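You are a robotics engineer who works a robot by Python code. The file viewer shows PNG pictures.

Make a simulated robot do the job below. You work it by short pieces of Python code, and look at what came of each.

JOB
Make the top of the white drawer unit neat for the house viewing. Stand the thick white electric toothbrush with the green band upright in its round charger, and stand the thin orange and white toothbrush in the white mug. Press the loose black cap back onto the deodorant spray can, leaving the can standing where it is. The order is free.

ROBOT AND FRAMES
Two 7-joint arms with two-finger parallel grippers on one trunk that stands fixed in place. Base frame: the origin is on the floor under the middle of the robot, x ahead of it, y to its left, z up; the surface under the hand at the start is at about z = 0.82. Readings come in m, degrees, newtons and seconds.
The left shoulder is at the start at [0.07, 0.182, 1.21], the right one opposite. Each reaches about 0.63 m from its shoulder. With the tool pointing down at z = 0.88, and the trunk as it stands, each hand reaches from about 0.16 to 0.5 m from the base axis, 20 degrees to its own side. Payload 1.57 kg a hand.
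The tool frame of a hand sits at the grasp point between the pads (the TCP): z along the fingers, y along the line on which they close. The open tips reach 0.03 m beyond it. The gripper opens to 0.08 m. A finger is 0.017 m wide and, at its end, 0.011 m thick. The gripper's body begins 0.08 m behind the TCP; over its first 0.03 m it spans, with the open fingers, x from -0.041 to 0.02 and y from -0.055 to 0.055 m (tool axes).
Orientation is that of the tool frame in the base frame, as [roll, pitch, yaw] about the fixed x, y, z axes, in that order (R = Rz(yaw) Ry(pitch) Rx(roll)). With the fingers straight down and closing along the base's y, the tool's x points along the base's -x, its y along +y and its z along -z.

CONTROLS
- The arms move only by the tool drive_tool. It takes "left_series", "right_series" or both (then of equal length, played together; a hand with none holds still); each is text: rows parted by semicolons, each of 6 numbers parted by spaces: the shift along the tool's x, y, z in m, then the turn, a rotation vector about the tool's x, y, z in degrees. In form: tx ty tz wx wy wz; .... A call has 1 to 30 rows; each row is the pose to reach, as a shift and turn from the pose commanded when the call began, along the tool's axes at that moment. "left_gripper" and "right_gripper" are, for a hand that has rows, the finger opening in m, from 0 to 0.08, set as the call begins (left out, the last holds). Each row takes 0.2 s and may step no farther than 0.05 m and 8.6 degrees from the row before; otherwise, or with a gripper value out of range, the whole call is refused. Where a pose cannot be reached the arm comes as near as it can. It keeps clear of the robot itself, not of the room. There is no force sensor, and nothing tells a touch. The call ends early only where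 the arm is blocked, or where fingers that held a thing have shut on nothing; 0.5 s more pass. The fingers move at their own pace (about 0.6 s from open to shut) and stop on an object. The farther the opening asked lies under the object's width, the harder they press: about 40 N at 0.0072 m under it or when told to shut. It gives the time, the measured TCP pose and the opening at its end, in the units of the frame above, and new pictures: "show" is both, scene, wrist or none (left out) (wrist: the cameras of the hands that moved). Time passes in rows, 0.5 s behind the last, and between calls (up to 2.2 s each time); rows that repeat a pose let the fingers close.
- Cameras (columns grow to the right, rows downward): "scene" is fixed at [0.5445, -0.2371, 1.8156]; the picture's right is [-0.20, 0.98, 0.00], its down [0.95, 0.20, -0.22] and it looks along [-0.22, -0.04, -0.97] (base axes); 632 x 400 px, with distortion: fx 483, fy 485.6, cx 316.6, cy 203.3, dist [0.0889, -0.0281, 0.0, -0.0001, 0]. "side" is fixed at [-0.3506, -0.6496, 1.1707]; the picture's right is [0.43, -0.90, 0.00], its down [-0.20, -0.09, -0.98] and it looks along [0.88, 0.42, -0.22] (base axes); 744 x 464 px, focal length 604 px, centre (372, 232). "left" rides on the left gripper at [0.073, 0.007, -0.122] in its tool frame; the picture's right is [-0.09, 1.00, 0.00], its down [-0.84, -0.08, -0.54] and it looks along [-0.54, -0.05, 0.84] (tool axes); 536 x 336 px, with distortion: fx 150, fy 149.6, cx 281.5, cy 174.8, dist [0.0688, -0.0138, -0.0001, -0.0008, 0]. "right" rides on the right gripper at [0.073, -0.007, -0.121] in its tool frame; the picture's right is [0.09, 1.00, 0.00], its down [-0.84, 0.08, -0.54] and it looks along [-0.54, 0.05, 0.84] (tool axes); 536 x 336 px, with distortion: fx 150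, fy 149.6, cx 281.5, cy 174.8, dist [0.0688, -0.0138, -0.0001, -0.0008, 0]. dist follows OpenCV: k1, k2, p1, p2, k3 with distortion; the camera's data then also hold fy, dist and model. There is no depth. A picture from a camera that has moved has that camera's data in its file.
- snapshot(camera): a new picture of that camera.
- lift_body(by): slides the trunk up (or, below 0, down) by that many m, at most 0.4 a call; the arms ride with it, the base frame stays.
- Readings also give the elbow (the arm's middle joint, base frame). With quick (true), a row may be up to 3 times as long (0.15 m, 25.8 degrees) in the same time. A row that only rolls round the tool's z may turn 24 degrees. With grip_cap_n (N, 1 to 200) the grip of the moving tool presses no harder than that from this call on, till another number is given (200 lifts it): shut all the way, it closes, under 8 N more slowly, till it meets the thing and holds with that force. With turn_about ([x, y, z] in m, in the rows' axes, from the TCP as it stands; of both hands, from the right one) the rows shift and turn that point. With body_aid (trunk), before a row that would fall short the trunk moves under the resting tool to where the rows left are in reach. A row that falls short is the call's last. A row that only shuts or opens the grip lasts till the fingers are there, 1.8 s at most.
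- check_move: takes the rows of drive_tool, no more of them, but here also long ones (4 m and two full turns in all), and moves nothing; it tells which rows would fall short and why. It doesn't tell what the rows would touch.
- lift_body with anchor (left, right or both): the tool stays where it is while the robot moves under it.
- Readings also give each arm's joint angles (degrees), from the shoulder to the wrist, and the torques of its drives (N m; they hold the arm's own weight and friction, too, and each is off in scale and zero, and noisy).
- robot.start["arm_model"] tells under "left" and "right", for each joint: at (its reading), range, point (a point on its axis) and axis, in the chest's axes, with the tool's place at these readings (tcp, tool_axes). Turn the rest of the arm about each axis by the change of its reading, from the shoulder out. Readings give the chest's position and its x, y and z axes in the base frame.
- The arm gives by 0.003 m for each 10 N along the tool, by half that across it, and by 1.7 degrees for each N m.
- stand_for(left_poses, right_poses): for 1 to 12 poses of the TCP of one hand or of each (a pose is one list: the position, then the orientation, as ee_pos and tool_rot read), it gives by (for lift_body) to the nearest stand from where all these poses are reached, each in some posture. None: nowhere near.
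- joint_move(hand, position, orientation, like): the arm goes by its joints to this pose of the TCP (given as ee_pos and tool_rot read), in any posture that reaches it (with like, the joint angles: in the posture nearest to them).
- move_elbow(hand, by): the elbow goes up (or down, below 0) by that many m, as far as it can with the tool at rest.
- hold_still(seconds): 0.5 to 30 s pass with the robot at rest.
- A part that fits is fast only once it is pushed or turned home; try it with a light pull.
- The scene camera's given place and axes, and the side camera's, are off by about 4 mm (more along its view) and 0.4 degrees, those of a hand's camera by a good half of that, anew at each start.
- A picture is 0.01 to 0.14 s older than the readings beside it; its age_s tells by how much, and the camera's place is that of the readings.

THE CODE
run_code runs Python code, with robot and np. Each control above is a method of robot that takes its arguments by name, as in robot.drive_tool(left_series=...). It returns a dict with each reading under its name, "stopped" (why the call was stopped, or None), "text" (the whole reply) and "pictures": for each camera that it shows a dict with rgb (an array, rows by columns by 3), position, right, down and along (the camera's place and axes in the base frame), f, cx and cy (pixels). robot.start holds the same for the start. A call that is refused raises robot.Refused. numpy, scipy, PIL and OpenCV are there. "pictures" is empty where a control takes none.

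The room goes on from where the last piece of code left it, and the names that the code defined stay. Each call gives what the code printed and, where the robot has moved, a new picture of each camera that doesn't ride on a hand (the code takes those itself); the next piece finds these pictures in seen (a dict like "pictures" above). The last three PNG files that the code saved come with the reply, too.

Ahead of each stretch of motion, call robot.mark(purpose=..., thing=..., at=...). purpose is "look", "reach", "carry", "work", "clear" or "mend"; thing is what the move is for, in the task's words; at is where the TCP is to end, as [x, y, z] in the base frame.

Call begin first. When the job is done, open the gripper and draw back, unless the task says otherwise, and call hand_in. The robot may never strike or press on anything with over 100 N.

Request:
begin()

```text
The code runs in /workdir/runs/start0.
time: 0.0
left_ee_pos: [0.3791, -0.0141, 1.2105]
left_tool_rot: [-180.0, -0.1, 180.0]
left_grip_width: 0.0801
left_joint angles: [127.8, -16.5, -105.1, 23.2, -51.2, 113.1, -137.1]
left_joint torques: [5.79, 2.3, 1.27, -1.59, -0.11, 0.05, 0.08]
left_elbow: [0.2327, 0.0994, 1.3292]
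right_ee_pos: [0.2557, -0.2892, 1.1554]
right_tool_rot: [179.9, -0.1, -179.8]
right_grip_width: 0.08
right_joint angles: [-2.7, 108.4, 35.0, 115.6, -58.0, 108.6, -142.8]
right_joint torques: [3.06, 3.82, 2.54, -1.41, -0.02, 0.08, -0.05]
right_elbow: [0.0918, -0.3876, 1.2886]
trunk travel left (down, up): [-0.847, 0.093]
chest position: [0.0036, -0.0028, 1.2095]
chest axes: [[1.0, -0.0002, -0.0021], [0.0002, 1.0, 0.0019], [0.0021, -0.0019, 1.0]]
at 0 s; pictures: scene, side
```

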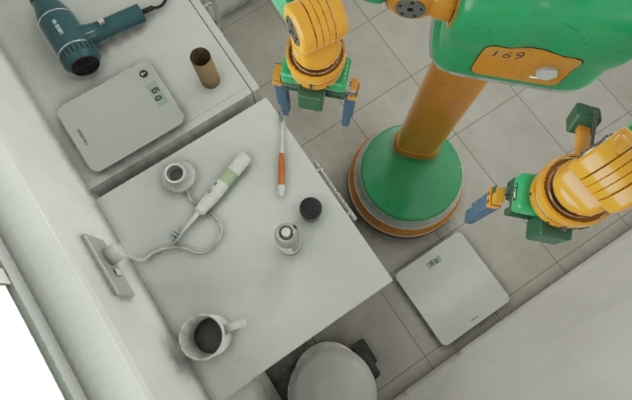

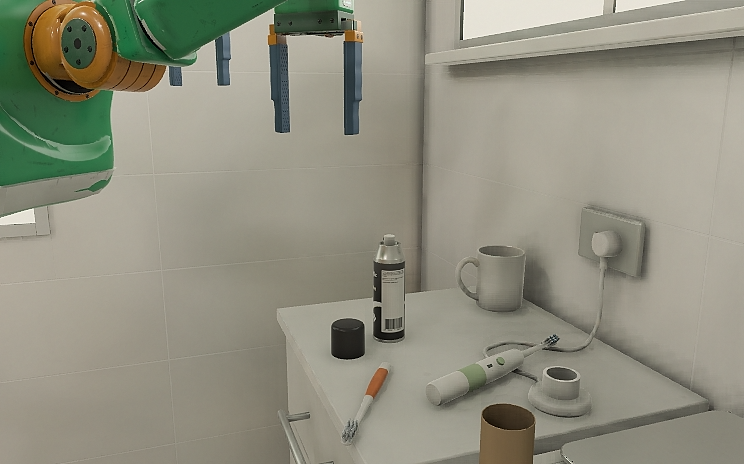

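```python
from PIL import Image
import cv2, json
print(robot.start.keys())
for k,v in robot.start.items():
    if k not in('pictures','text'): print(k,v)
P=robot.start['pictures']
for c in P:
    print(c,{k:v for k,v in P[c].items() if k!='rgb'})
def crop(p,box,s,name):
    im=Image.fromarray(p['rgb'] if isinstance(p,dict) else p).crop(box)
    im=im.resize((im.width*s,im.height*s),Image.BICUBIC); im.save(name)
crop(P['scene'],(130,90,350,280),5,'a.png')
crop(P['side'],(310,220,630,464),4,'b.png')
```

```text
dict_keys(['stopped', 'text', 'time', 'left_ee_pos', 'left_tool_rot', 'left_grip_width', 'left_joint angles', 'left_joint torques', 'left_elbow', 'right_ee_pos', 'right_tool_rot', 'right_grip_width', 'right_joint angles', 'right_joint torques', 'right_elbow', 'trunk travel left (down, up)', 'chest position', 'chest axes', 'pictures', 'arm_model'])
stopped None
time 0.0
left_ee_pos [0.3791, -0.0141, 1.2105]
left_tool_rot [-180.0, -0.1, 180.0]
left_grip_width 0.0801
left_joint angles [127.8, -16.5, -105.1, 23.2, -51.2, 113.1, -137.1]
left_joint torques [5.79, 2.3, 1.27, -1.59, -0.11, 0.05, 0.08]
left_elbow [0.2327, 0.0994, 1.3292]
right_ee_pos [0.2557, -0.2892, 1.1554]
right_tool_rot [179.9, -0.1, -179.8]
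right_grip_width 0.08
right_joint angles [-2.7, 108.4, 35.0, 115.6, -58.0, 108.6, -142.8]
right_joint torques [3.06, 3.82, 2.54, -1.41, -0.02, 0.08, -0.05]
right_elbow [0.0918, -0.3876, 1.2886]
trunk travel left (down, up) [-0.847, 0.093]
chest position [0.0036, -0.0028, 1.2095]
chest axes [[1.0, -0.0002, -0.0021], [0.0002, 1.0, 0.0019], [0.0021, -0.0019, 1.0]]
arm_model {'left': {'at': [127.84, -16.5, -105.15, 23.16, -51.17, 113.11, -137.08], 'range': [[-66.0, 170.0], [-23.0, 147.0], [-147.0, 147.0], [2.0, 144.0], [-164.0, 164.0], [-115.0, 115.0], [-172.0, 172.0]], 'point': [[0.0675, 0.1321, -0.0003], [0.0675, 0.1844, -0.0004], [0.117, 0.1658, 0.0383], [0.2313, 0.1018, 0.1202], [0.2826, 0.0781, 0.1586], [0.3749, -0.0075, 0.2129], [0.375, -0.0077, 0.1579]], 'axis': [[0.0, -1.0, 0.0019], [-0.6151, 0.0015, 0.7885], [-0.756, 0.2829, -0.5903], [0.6522, 0.2492, -0.7159], [-0.6732, 0.6245, -0.396], [0.6804, 0.7329, -0.0009], [-0.0022, 0.0033, 1.0]], 'slides': [False, False, False, False, False, False, False], 'tcp': [0.3753, -0.0082, 0.0029], 'tool_axes': [[-1.0, -0.0009, -0.0022], [-0.0009, 1.0, -0.0033], [0.0022, -0.0033, -1.0]]}, 'right': {'at': [-2.7, 108.43, 35.04, 115.64, -57.96, 108.57, -142.8], 'range': [[-66.0, 170.0], [-23.0, 147.0], [-147.0, 147.0], [2.0, 144.0], [-164.0, 164.0], [-115.0, 115.0], [-172.0, 172.0]], 'point': [[0.0675, -0.1275, 0.0002], [0.0675, -0.1797, 0.0003], [0.0684, -0.2418, 0.0211], [0.0895, -0.3827, 0.081], [0.1465, -0.363, 0.113], [0.2498, -0.2842, 0.1568], [0.2499, -0.2843, 0.1018]], 'axis': [[0.0, -1.0, 0.0019], [-0.999, 0.0001, 0.0451], [0.0142, -0.9481, 0.3176], [-0.5386, 0.2604, 0.8013], [0.7533, 0.5748, 0.3195], [-0.6057, 0.7957, -0.0036], [0.003, -0.0022, -1.0]], 'slides': [False, False, False, False, False, False, False], 'tcp': [0.2504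, -0.2846, -0.0532], 'tool_axes': [[-1.0, -0.0014, -0.003], [-0.0014, 1.0, -0.0022], [0.003, -0.0022, -1.0]]}}
scene {'position': array([ 0.5445, -0.2371,  1.8156]), 'right': array([-0.2002,  0.9798,  0.    ]), 'down': array([ 0.9549,  0.1951, -0.224 ]), 'along': array([-0.2195, -0.0448, -0.9746]), 'f': 483.0, 'cx': 316.6, 'cy': 203.3, 'fy': 485.6, 'dist': array([ 0.0889, -0.0281,  0.    , -0.0001,  0.    ]), 'model': 'radial', 'age_s': 0.116}
right {'position': array([ 0.1838, -0.2965,  1.2776]), 'right': array([-0.0927,  0.9957,  0.0014]), 'down': array([0.8371, 0.0772, 0.5416]), 'along': array([ 0.5392,  0.0513, -0.8406]), 'f': 150.0, 'cx': 281.5, 'cy': 174.8, 'fy': 149.6, 'dist': array([ 0.0688, -0.0138, -0.0001, -0.0008,  0.    ]), 'model': 'radial', 'age_s': 0.112}
left {'position': array([ 0.3097, -0.0069,  1.3328]), 'right': array([9.110e-02, 9.958e-01, 2.000e-04]), 'down': array([ 0.8372, -0.0768,  0.5414]), 'along': array([ 0.5392, -0.0492, -0.8408]), 'f': 150.0, 'cx': 281.5, 'cy': 174.8, 'fy': 149.6, 'dist': array([ 0.0688, -0.0138, -0.0001, -0.0008,  0.    ]), 'model': 'radial', 'age_s': 0.103}
side {'position': array([-0.3506, -0.6496,  1.1707]), 'right': array([ 0.4318, -0.902 ,  0.    ]), 'down': array([-0.1978, -0.0947, -0.9757]), 'along': array([ 0.88  ,  0.4213, -0.2193]), 'f': 603.9, 'cx': 372.0, 'cy': 232.0, 'age_s': 0.098}
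at 0 s; pictures: a.png, b.png
```

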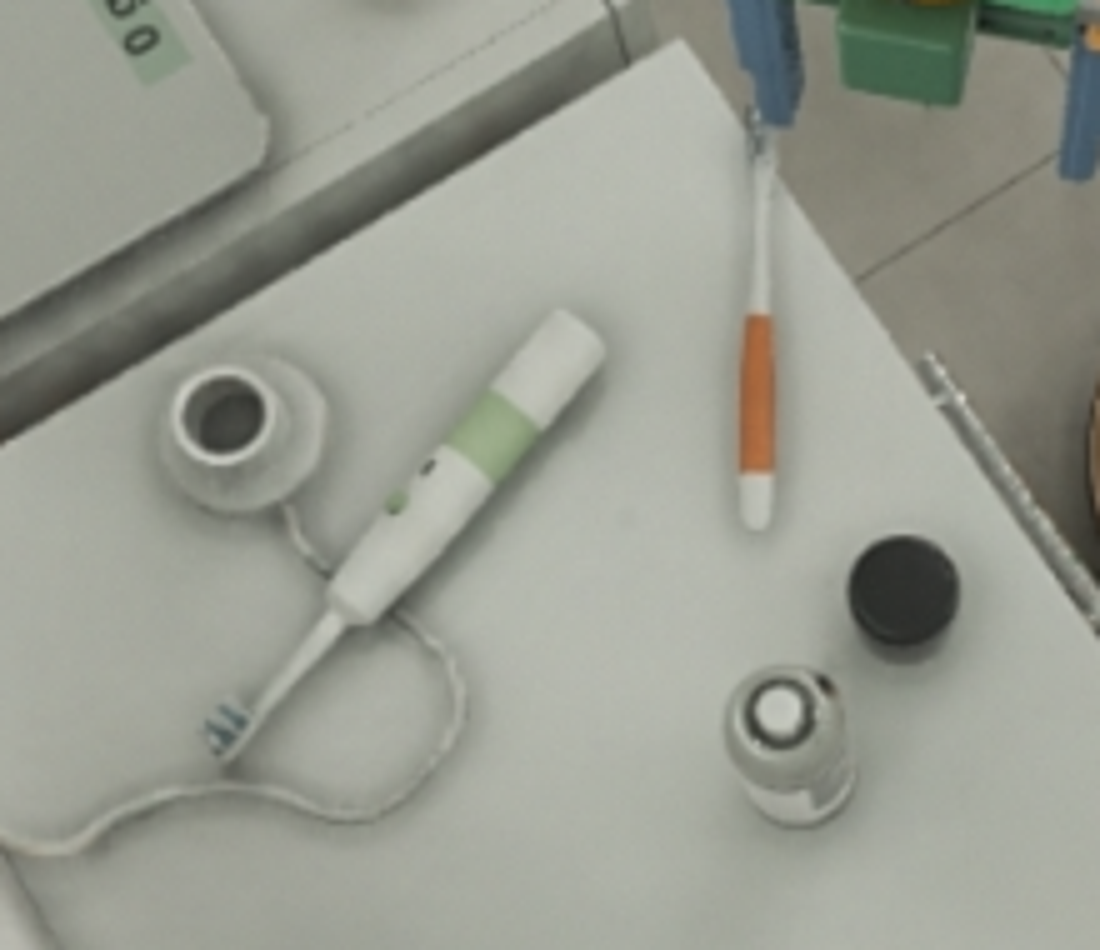

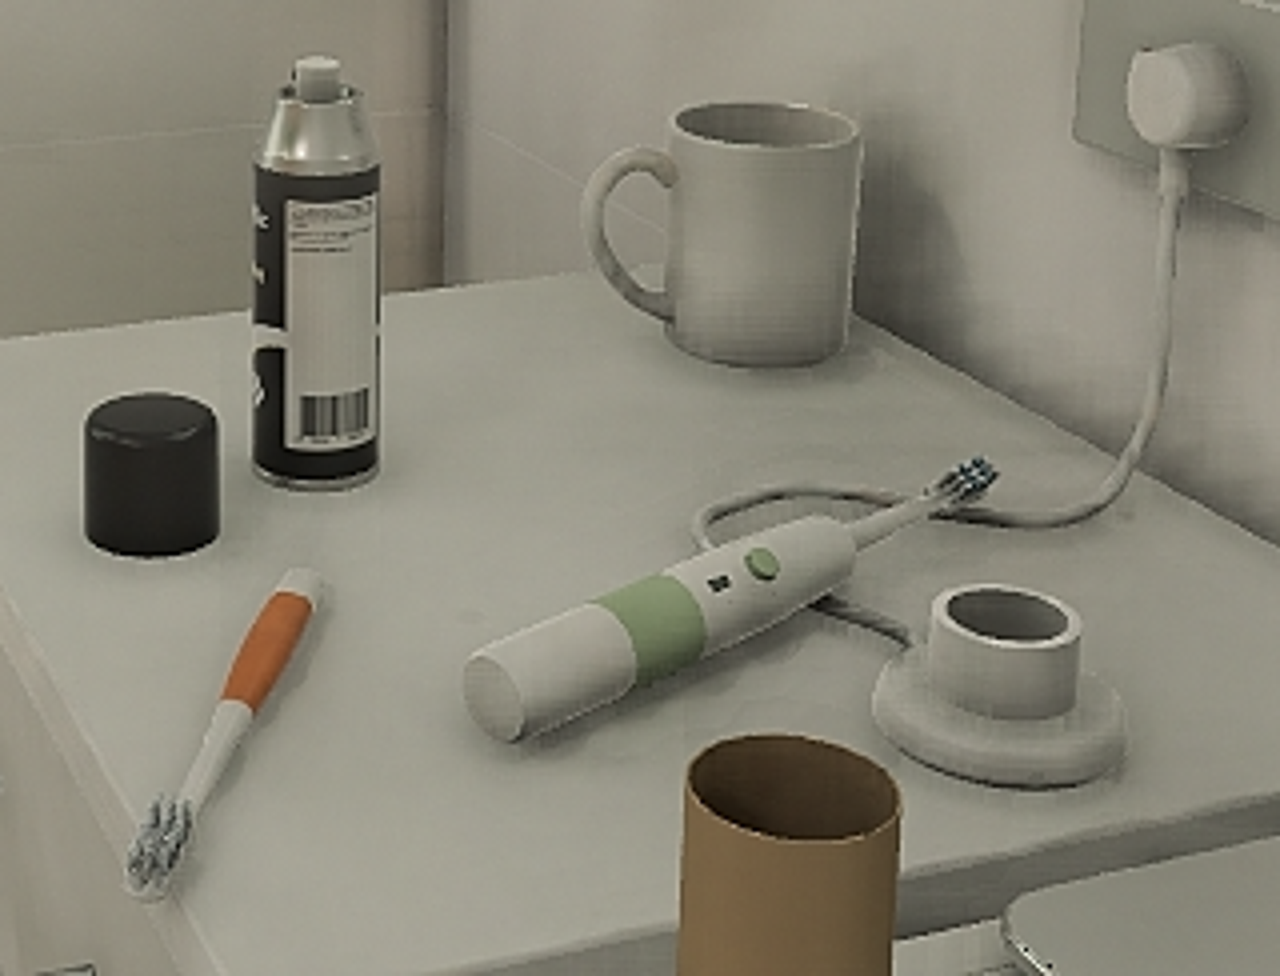

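```python
def K(p):
    return np.array([[p['f'],0,p['cx']],[0,p.get('fy',p['f']),p['cy']],[0,0,1.]]), np.array(p.get('dist',np.zeros(5)),float)
def Rc(p):
    R=np.array([p['right'],p['down'],p['along']],float)
    u,s,vt=np.linalg.svd(R); return u@vt
def ray(p,u,v):
    k,d=K(p)
    x=cv2.undistortPointsIter(np.array([[[u,v]]],float),k,d,None,None,(3,100,1e-9))[0,0]
    r=Rc(p).T@np.array([x[0],x[1],1]); return np.array(p['position'],float), r/np.linalg.norm(r)
def atz(p,u,v,z):
    o,r=ray(p,u,v); return o+r*(z-o[2])/r[2]
def proj(p,X):
    X=np.atleast_2d(X).astype(float);k,d=K(p)
    Y=(X-p['position'])@Rc(p).T
    return cv2.projectPoints(Y,np.zeros(3),np.zeros(3),k,d)[0][:,0]
def tri(obs):
    A=np.zeros((3,3));b=np.zeros(3);L=[]
    for p,u,v in obs:
        o,r=ray(p,u,v);M=np.eye(3)-np.outer(r,r);A+=M;b+=M@o;L.append((o,M))
    X=np.linalg.solve(A,b);return X.round(4),[round(np.linalg.norm(M@(X-o)),4) for o,M in L]
np.set_printoptions(precision=4,suppress=True)
S=P['scene'];D=P['side']
sa=lambda x,y:(S,130+(x+.5)/5-.5,90+(y+.5)/5-.5)
sb=lambda x,y:(D,310+(x+.5)/4-.5,220+(y+.5)/4-.5)
for n,a,b in [('nozzle',(779,712),(319,62)),('captop',(903,592),(152,416)),('chargertop',(223,415),(1007,613)),('ebutton',(396,503),(763,563)),('eled',(428,467),(719,583)),('ebottom',(585,328),(492,697)),('ehead',(226,732),(968,478)),('orange end',(757,473),(291,598)),('orange neck',(759,315),(236,703)),('otail',(756,528),(306,574)),('ohead',(755,130),(160,845))]:
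    print(n,tri([sa(*a),sb(*b)]))
print('mug',tri([(S,203,337),sb(765,124)]))
print('corner',tri([(S,392,280),(D,277,309)]))
print('corner',tri([(S,96,199),(D,709,402)]))
crop(P['right'],(0,0,536,336),3,'a.png');crop(P['left'],(0,0,536,336),3,'b.png');crop(S,(0,0,632,400),3,'c.png')
```

```text
nozzle (array([ 0.4155, -0.315 ,  0.9785]), [np.float64(0.0043), np.float64(0.0043)])
captop (array([ 0.3405, -0.2871,  0.8665]), [np.float64(0.0049), np.float64(0.0049)])
chargertop (array([ 0.3243, -0.5734,  0.8615]), [np.float64(0.005), np.float64(0.005)])
ebutton (array([ 0.3439, -0.4981,  0.8536]), [np.float64(0.005), np.float64(0.005)])
eled (array([ 0.3262, -0.4893,  0.8526]), [np.float64(0.0051), np.float64(0.0051)])
ebottom (array([ 0.251 , -0.4435,  0.8397]), [np.float64(0.0047), np.float64(0.0047)])
ehead (array([ 0.4486, -0.542 ,  0.8502]), [np.float64(0.0044), np.float64(0.0044)])
orange end (array([ 0.2962, -0.3597,  0.8334]), [np.float64(0.0046), np.float64(0.0046)])
orange neck (array([ 0.2278, -0.3737,  0.8327]), [np.float64(0.0048), np.float64(0.0048)])
otail (array([ 0.3188, -0.355 ,  0.8311]), [np.float64(0.0049), np.float64(0.0049)])
ohead (array([ 0.1469, -0.3923,  0.8355]), [np.float64(0.0057), np.float64(0.0057)])
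mug (array([ 0.6192, -0.4248,  0.9209]), [np.float64(0.002), np.float64(0.002)])
corner (array([ 0.4438, -0.098 ,  0.824 ]), [np.float64(0.004), np.float64(0.004)])
corner (array([ 0.4036, -0.7297,  0.8228]), [np.float64(0.0036), np.float64(0.0036)])
at 0 s; pictures: a.png, b.png, c.png
```

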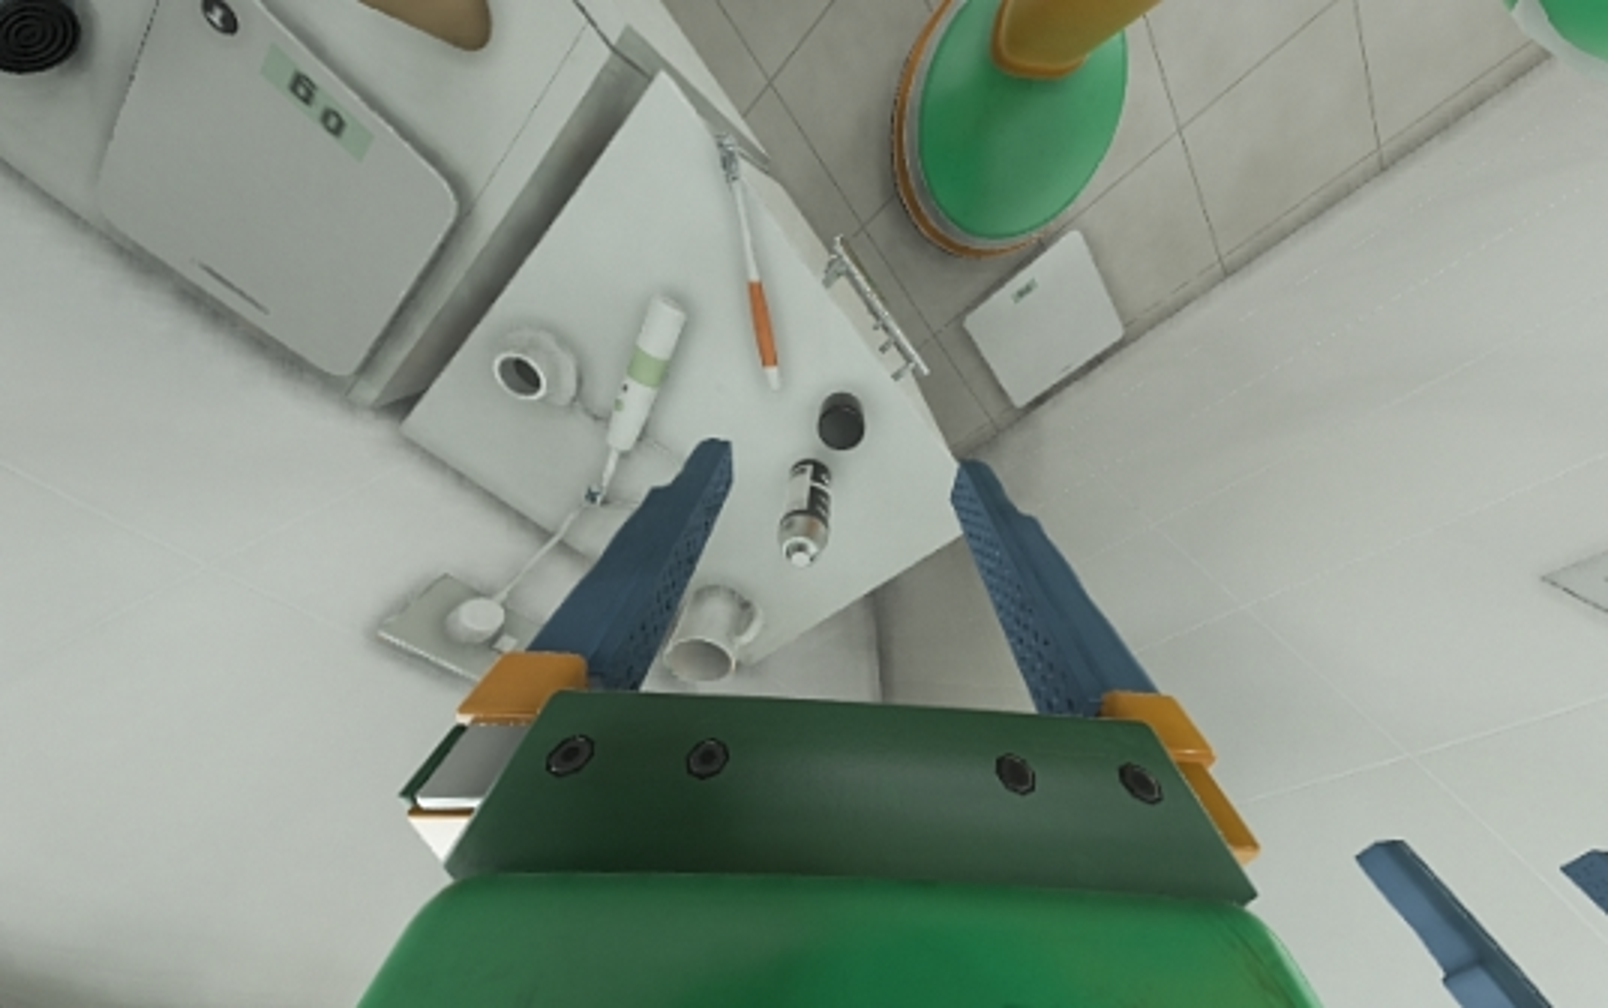

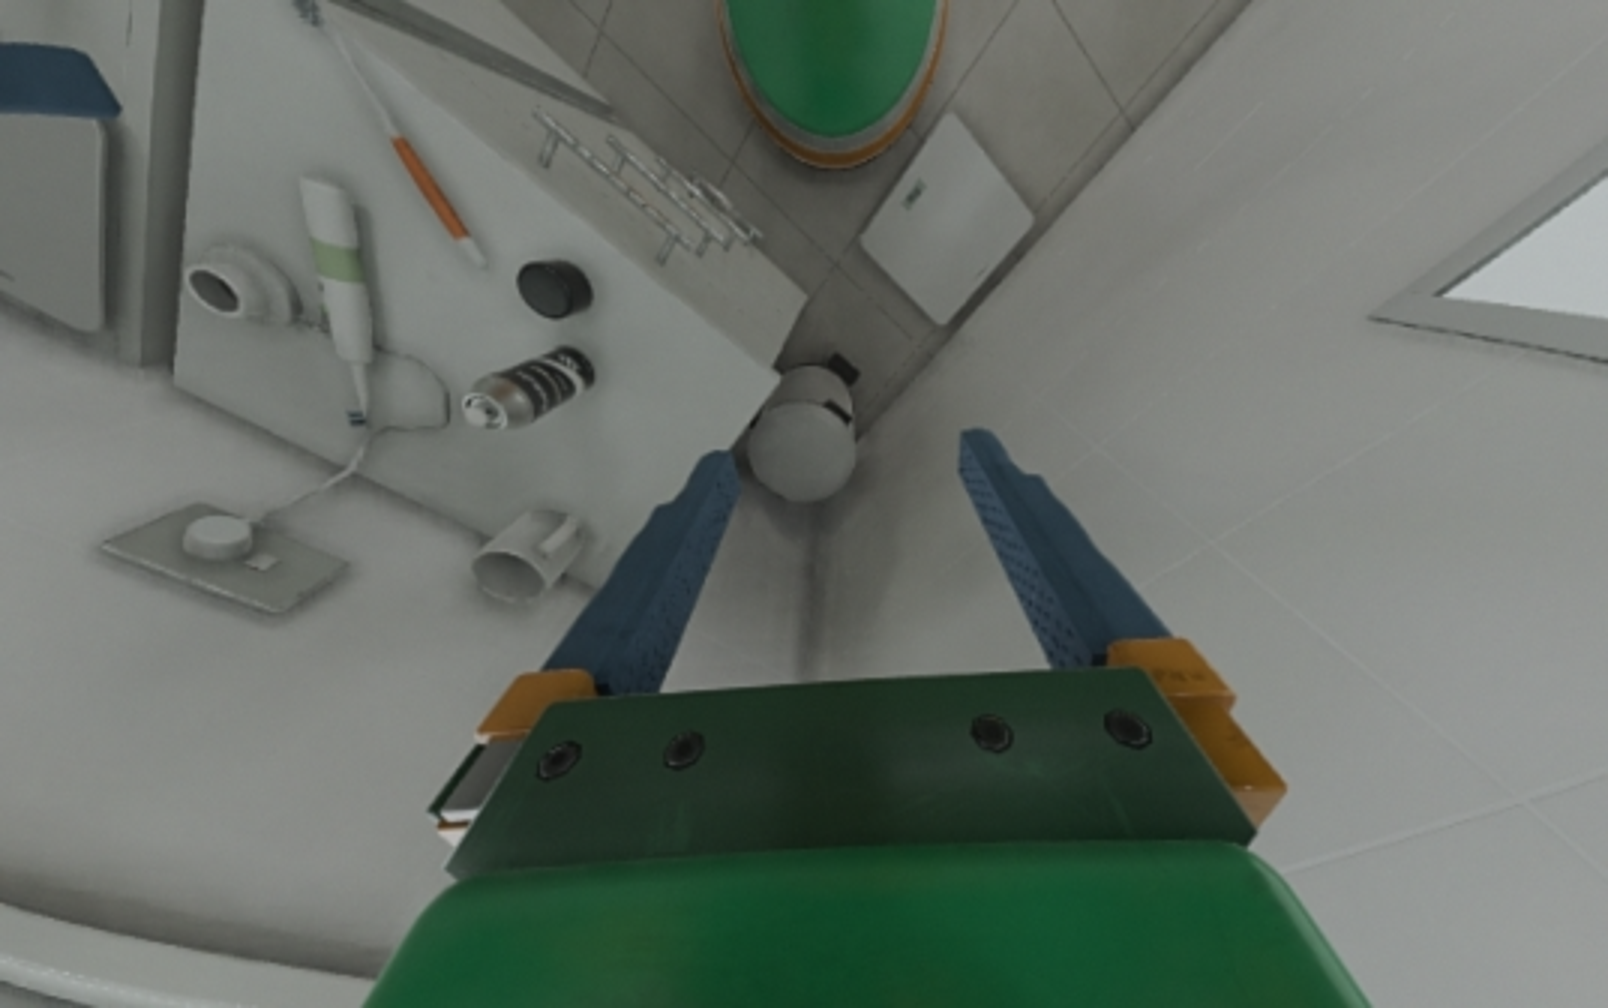

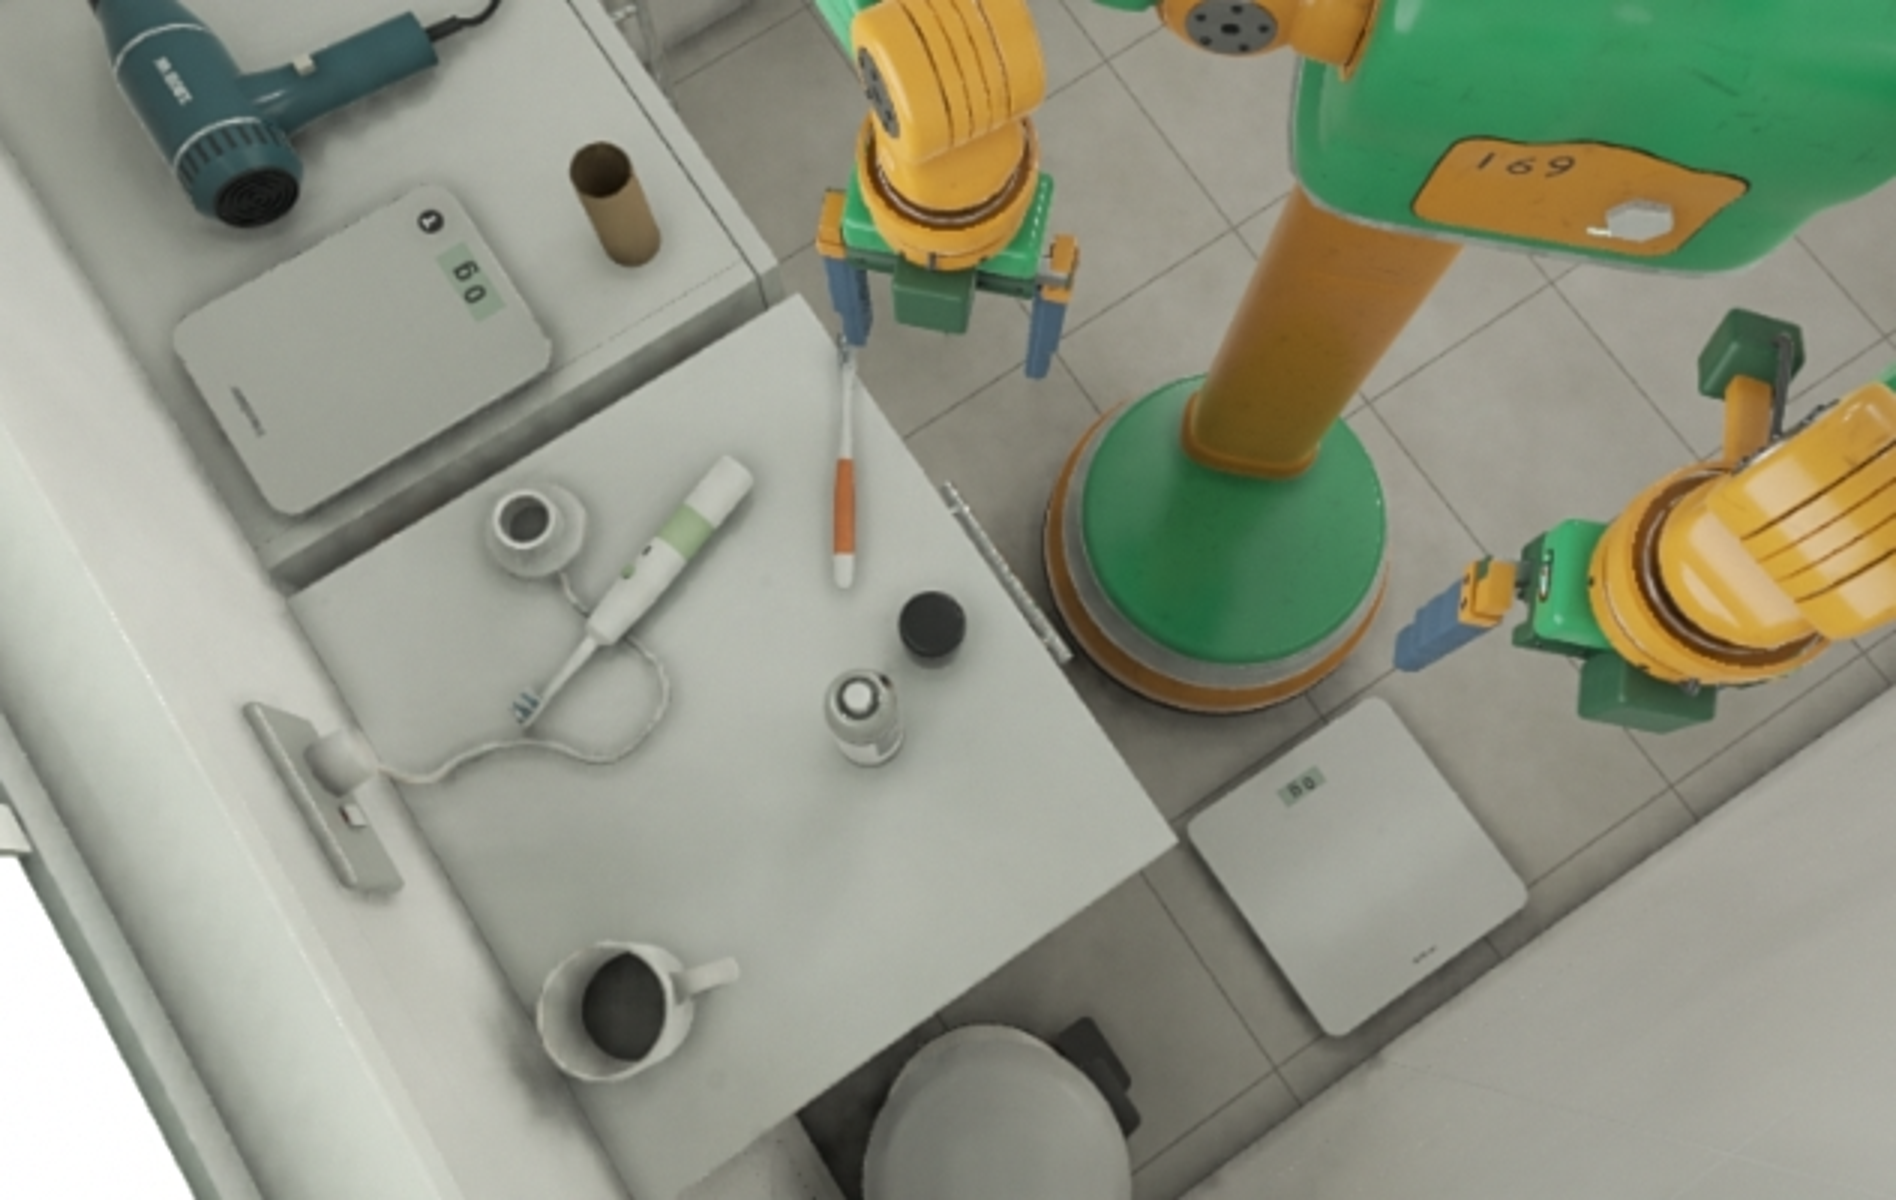

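```python
crop(P['right'],(120,10,340,240),5,'a.png');crop(P['left'],(40,0,280,210),5,'b.png');crop(D,(150,0,390,150),6,'c.png')
```

```text
at 0 s; pictures: a.png, b.png, c.png
```

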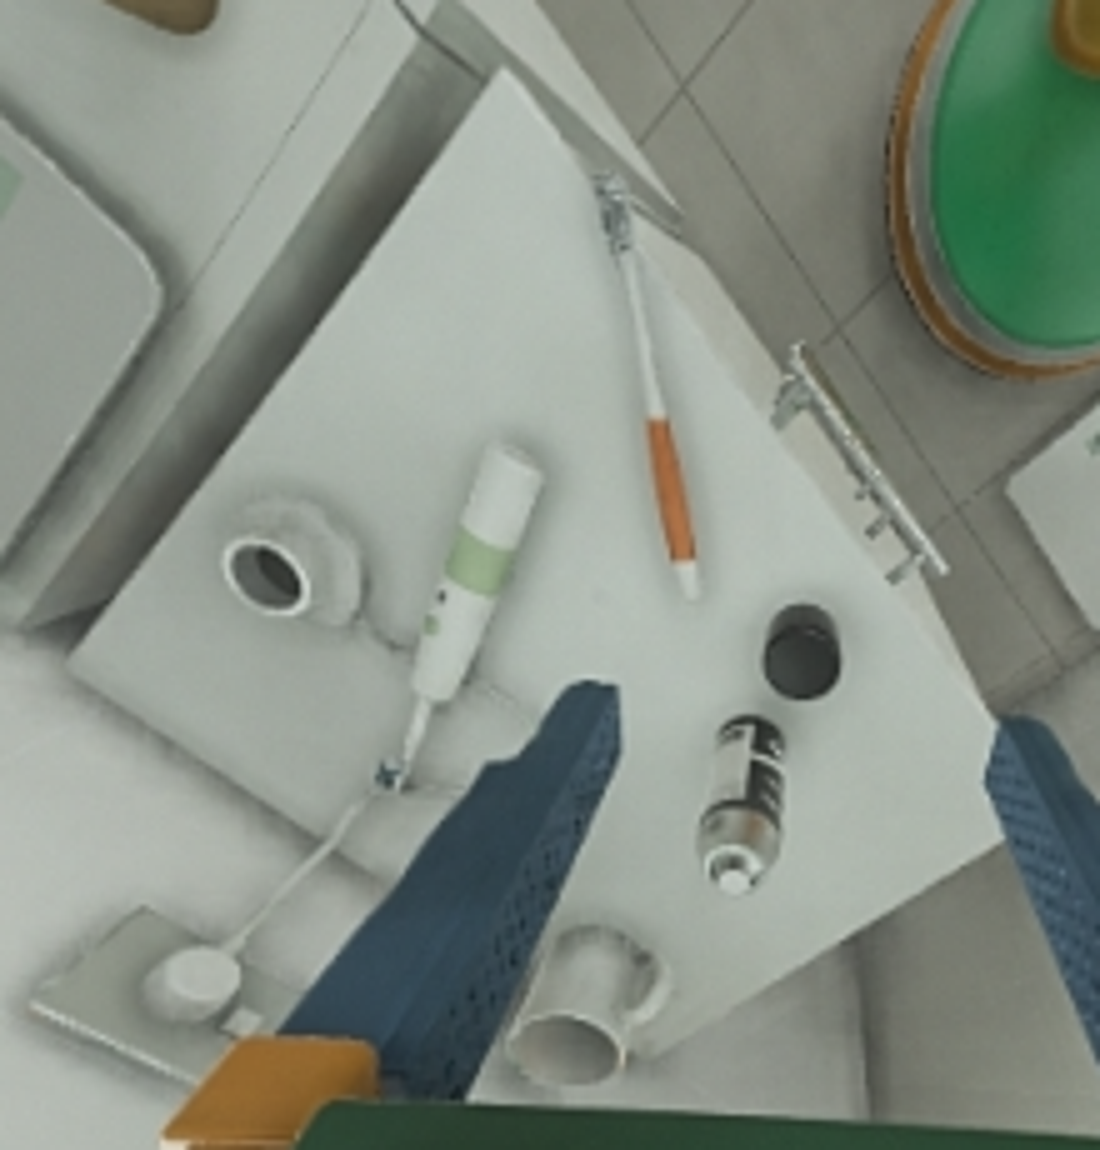

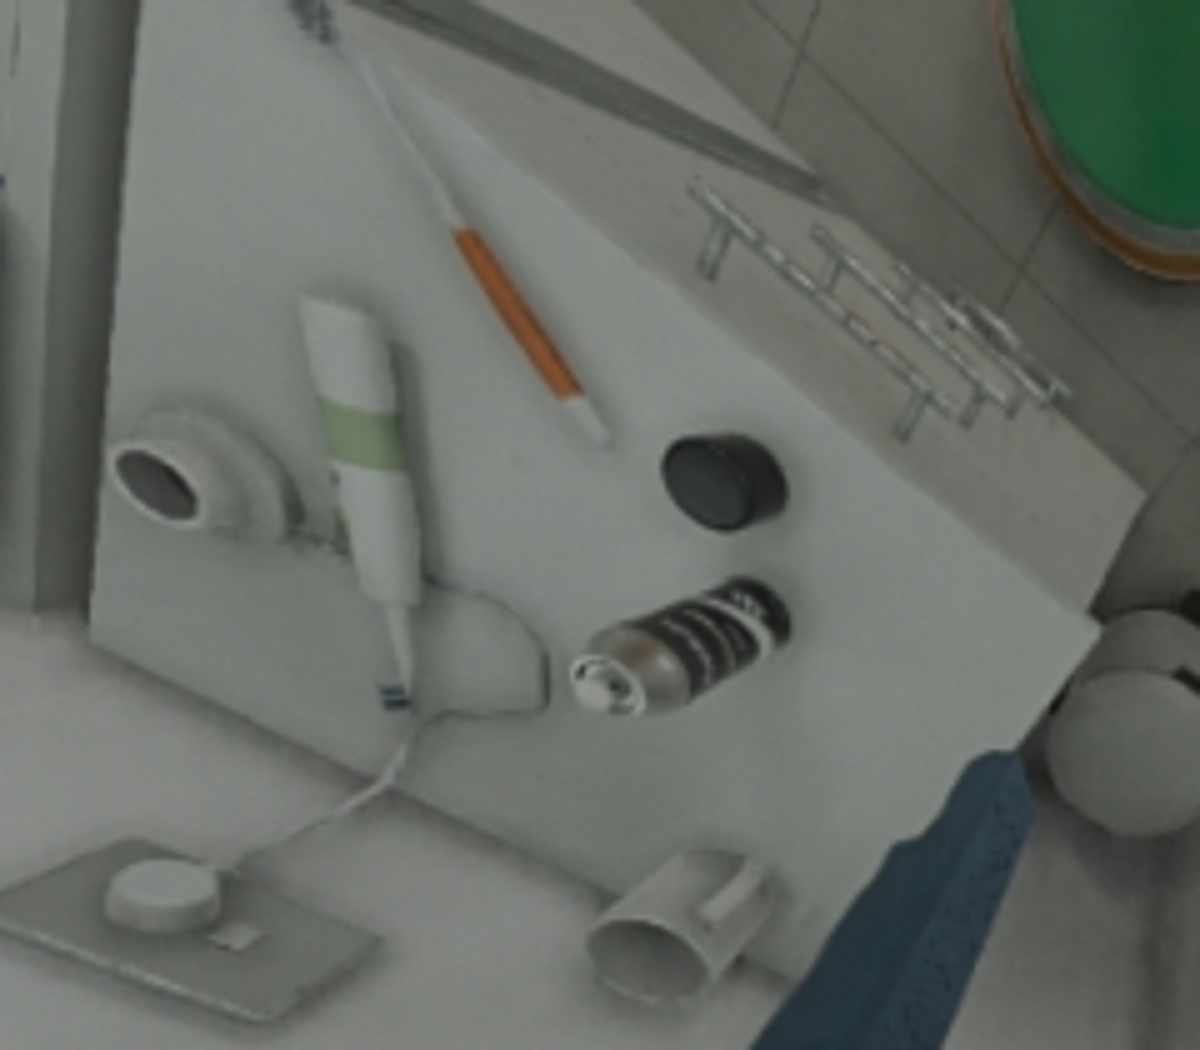

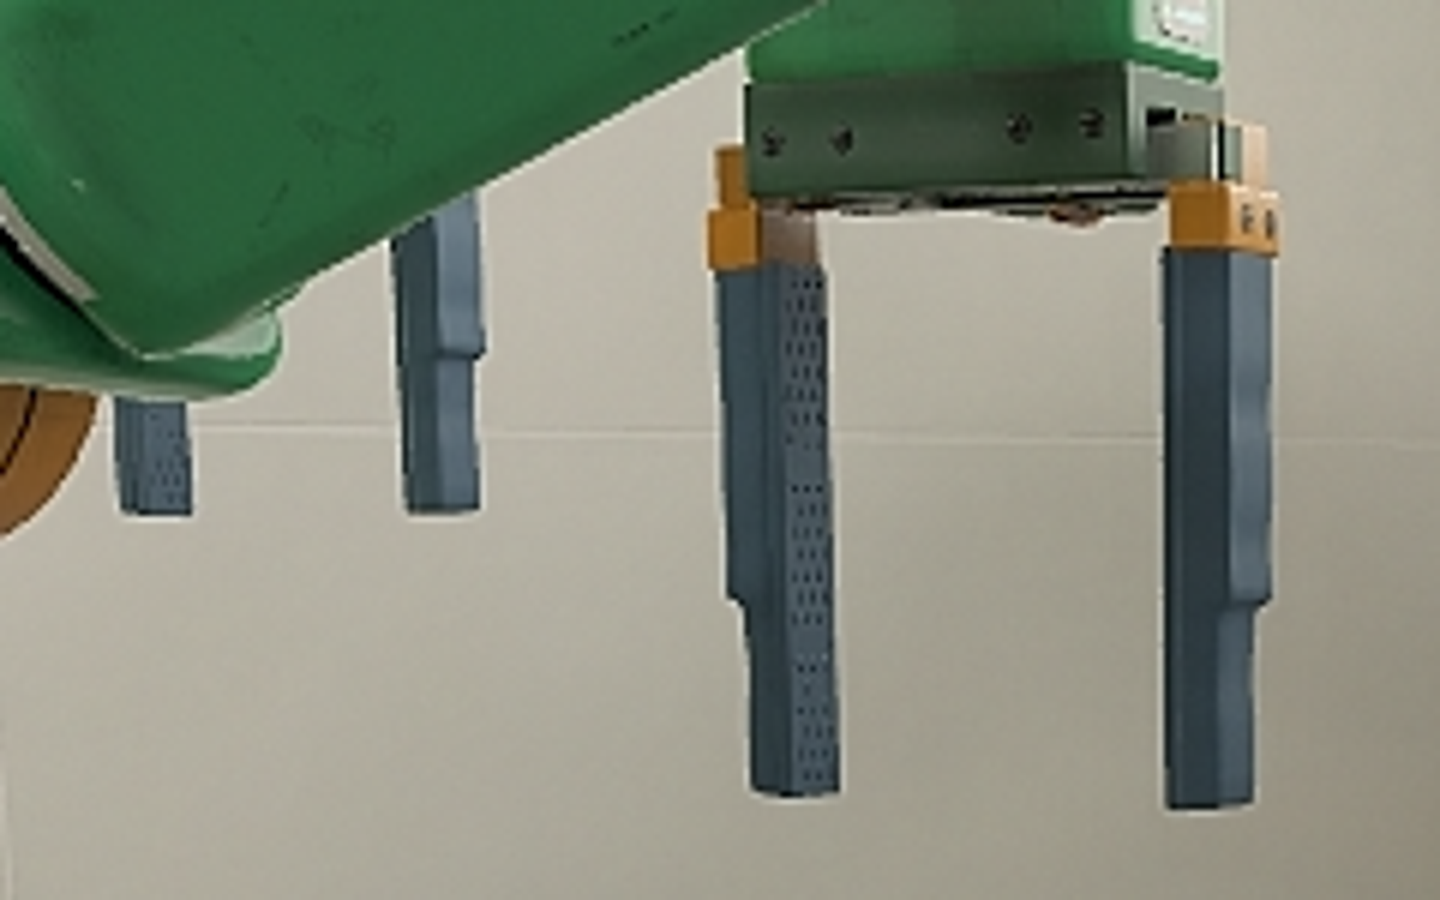

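```python
from scipy.spatial.transform import Rotation as Rot, Slerp
from scipy.optimize import least_squares
def pose(r,h='right'):
    return np.array(r[h+'_ee_pos'],float), Rot.from_euler('xyz',r[h+'_tool_rot'],degrees=True).as_matrix()
IM={'S':('scene',S),'D':('side',D),'R0':('right',P['right']),'L0':('left',P['left'])}
OBS=[] # (img,name,u,v,sigma)
def add(img,org,s,d,sig=0.6):
    for n,(x,y) in d.items(): OBS.append((img,n,org[0]+(x+.5)/s-.5,org[1]+(y+.5)/s-.5,sig))
add('S',(130,90),5,dict(nozzle=(779,712),cap=(903,592),chg=(223,415),ebut=(396,503),eled=(428,467),ehead=(226,732),oend=(757,473),oneck=(759,315),c1=(682,38),h1=(928,354)))
add('S',(0,0),3,dict(mug=(608,1012),c2=(1178,841),c3=(288,599),tube=(600,169),pl1=(244,708),pl2=(357,893)),0.8)
add('D',(310,220),4,dict(nozzle=(319,62),cap=(152,416),chg=(1007,613),ebut=(763,563),eled=(719,583),ehead=(968,478),oend=(291,598),oneck=(236,703),mug=(765,124),tube=(795,787)),0.8)
add('D',(0,0),1,dict(c2=(277,309),c3=(709,402),pl2=(582,207),pl1=(644,223)),1.5)
add('R0',(120,10),5,dict(nozzle=(733,881),cap=(802,662),chg=(266,576),ebut=(431,625),eled=(441,597),ehead=(388,775),oend=(683,561),oneck=(657,420),c1=(502,67),c3=(68,660),mug=(566,1050),pl1=(30,1005),h1=(799,346)))
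add('L0',(40,0),5,dict(nozzle=(594,692),cap=(706,484),chg=(157,484),ehead=(394,698),oend=(570,396),oneck=(463,231),c2=(1100,629),c3=(90,640),mug=(646,961),pl2=(265,1022),h1=(692,184)))
FIX={}
def tips(r,h,tag):
    p,R=pose(r,h);w=r[h+'_grip_width']/2+0.0055
    FIX[tag+'+']=p+R@[0,w,0.03];FIX[tag+'-']=p+R@[0,-w,0.03]
tips(robot.start,'right','r0');tips(robot.start,'left','l0')
add('D',(150,0),6,{'r0+':(796,794),'r0-':(1209,806),'l0+':(157,514),'l0-':(443,511)},0.8)
add('S',(0,0),3,{'r0+':(1038,368),'r0-':(859,336),'l0-':(1408,656)},1.2)
CAMS=['scene','side','right','left']
COR={c:np.zeros(6) for c in CAMS}
def cor(p,c,x=None):
    x=COR[c] if x is None else x
    R=Rc(p);q=dict(p);q['position']=np.array(p['position'])+R.T@x[:3]
    R2=Rot.from_rotvec(x[3:]).as_matrix().T@R
    q['right'],q['down'],q['along']=R2;return q
PT={}
def bundle(verbose=True):
    names=sorted({o[1] for o in OBS if o[1] not in FIX})
    names=[n for n in names if sum(o[1]==n for o in OBS)>1]
    X0=[tri([(IM[o[0]][1],o[2],o[3]) for o in OBS if o[1]==n])[0] for n in names]
    obs=[o for o in OBS if o[1] in names or o[1] in FIX]
    sg=np.concatenate([[.003,.003,.005]+[np.radians(.3)]*3]*2+[[.0016,.0016,.002]+[np.radians(.2)]*3]*2)
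    def f(x):
        pts=dict(FIX);pts.update(zip(names,x[24:].reshape(-1,3)));out=np.zeros((len(obs),2))
        for k,(c,p) in IM.items():
            ii=[i for i,o in enumerate(obs) if o[0]==k]
            if not ii: continue
            j=CAMS.index(c);q=cor(p,c,x[6*j:6*j+6])
            out[ii]=(proj(q,np.array([pts[obs[i][1]] for i in ii]))-np.array([obs[i][2:4] for i in ii]))/np.array([obs[i][4] for i in ii])[:,None]
        return np.concatenate([out.ravel(),x[:24]/sg])
    s=least_squares(f,np.concatenate([np.zeros(24),np.ravel(X0)]),loss='soft_l1',f_scale=2,x_scale=1e-3)
    for j,c in enumerate(CAMS): COR[c]=s.x[6*j:6*j+6];print(c,COR[c][:3]*1000,np.degrees(COR[c][3:]))
    C=np.sqrt(np.diag(np.linalg.inv(s.jac.T@s.jac)))
    PT.update(zip(names,s.x[24:].reshape(-1,3)))
    if verbose:
        for i,n in enumerate(names): print(n,PT[n],(C[24+3*i:27+3*i]*1000).round(1))
    r=s.fun[:-24].reshape(-1,2)
    print('rms',np.sqrt((r**2).mean()),[(o[0],o[1],(e*o[4]).round(1)) for o,e in zip(obs,r) if np.linalg.norm(e)>1.8])
bundle()
```

```text
scene [ 2.7091 -1.6488  4.4544] [-0.0202  0.2766  0.2773]
side [ 1.2992 -0.0356  1.5918] [-0.3381 -0.0004 -0.1084]
right [ 0.6973 -1.3089  0.1067] [0.0075 0.0069 0.023 ]
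left [-0.2809  2.4667 -0.1776] [ 0.011   0.0253 -0.1509]
c1 [ 0.1071 -0.4309  0.8248] [2.5 2.3 7.3]
c2 [ 0.442  -0.094   0.8167] [1.8 1.7 3.1]
c3 [ 0.3992 -0.727   0.8192] [2.  2.5 2.6]
cap [ 0.338  -0.2848  0.8619] [1.4 1.2 1.7]
chg [ 0.3201 -0.5708  0.858 ] [1.5 1.6 1.9]
ebut [ 0.3405 -0.4957  0.8498] [1.6 1.5 2. ]
ehead [ 0.4439 -0.5404  0.8467] [1.7 1.7 2.1]
eled [ 0.3232 -0.4869  0.8489] [1.6 1.5 2. ]
h1 [ 0.1927 -0.303   0.715 ] [2.  1.8 5.2]
mug [ 0.6153 -0.4246  0.9159] [2.  1.6 2.1]
nozzle [ 0.4134 -0.3126  0.9732] [1.3 1.1 1.5]
oend [ 0.2945 -0.3569  0.8289] [1.4 1.3 1.8]
oneck [ 0.2265 -0.3704  0.8282] [1.4 1.2 1.8]
pl1 [ 0.4896 -0.6376  1.0069] [1.9 2.  2. ]
pl2 [ 0.5723 -0.551   1.0071] [1.9 2.  2.2]
tube [ 0.09   -0.5605  0.92  ] [2.  1.5 1.7]
rms 0.46745216876981305 [('R0', 'h1', array([-0.8,  0.8])), ('L0', 'h1', array([ 0.2, -1.1]))]
at 0 s; pictures: none, as the robot has not moved
```

```python
def circ(c,r,n=(0,0,1),N=48):
    n=np.array(n,float);n/=np.linalg.norm(n);a=np.cross(n,[0,1,0]) if abs(n[1])<.9 else np.cross(n,[1,0,0]);a/=np.linalg.norm(a);b=np.cross(n,a)
    t=np.linspace(0,2*np.pi,N,endpoint=False);return np.array(c)+r*(np.outer(np.cos(t),a)+np.outer(np.sin(t),b))
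def over(q,box,s,sets,name=None,gain=1):
    im=np.array(Image.fromarray(q['rgb']).crop(box).resize(((box[2]-box[0])*s,(box[3]-box[1])*s),Image.BICUBIC))
    if gain!=1: im=(255*(im/255.)**(1/gain)).astype(np.uint8)
    cols=[(255,0,0),(0,200,255),(255,255,0),(255,0,255),(0,255,0),(0,0,255)]
    for i,X in enumerate(sets):
        for u,v in proj(q,X):
            if abs(u)<5000 and abs(v)<5000: cv2.circle(im,(int(round((u+.5-box[0])*s-.5)),int(round((v+.5-box[1])*s-.5))),1,cols[i%6],-1)
    if name: Image.fromarray(im).save(name)
    return im
def Q(k): return cor(IM[k][1],IM[k][0])
cx,cy=PT['nozzle'][:2];px,py=PT['cap'][:2];gx,gy=PT['chg'][:2]
sets=[circ([cx,cy,.82],.0225),circ([cx,cy,.937],.0225),circ([cx,cy,.961],.015),circ([cx,cy,.973],.008),circ([px,py,.82],.0225),circ([px,py,.862],.0225),circ([gx,gy,.858],.017),circ([gx,gy,.858],.021),circ([gx,gy,.825],.036),circ(PT['mug'],.04)]
over(Q('D'),(320,225,420,370),9,sets,'a.png');over(Q('D'),(515,355,605,425),10,sets,'b.png');over(Q('S'),(155,150,335,265),8,sets,'c.png');
```

```text
at 0 s; pictures: a.png, b.png, c.png
```

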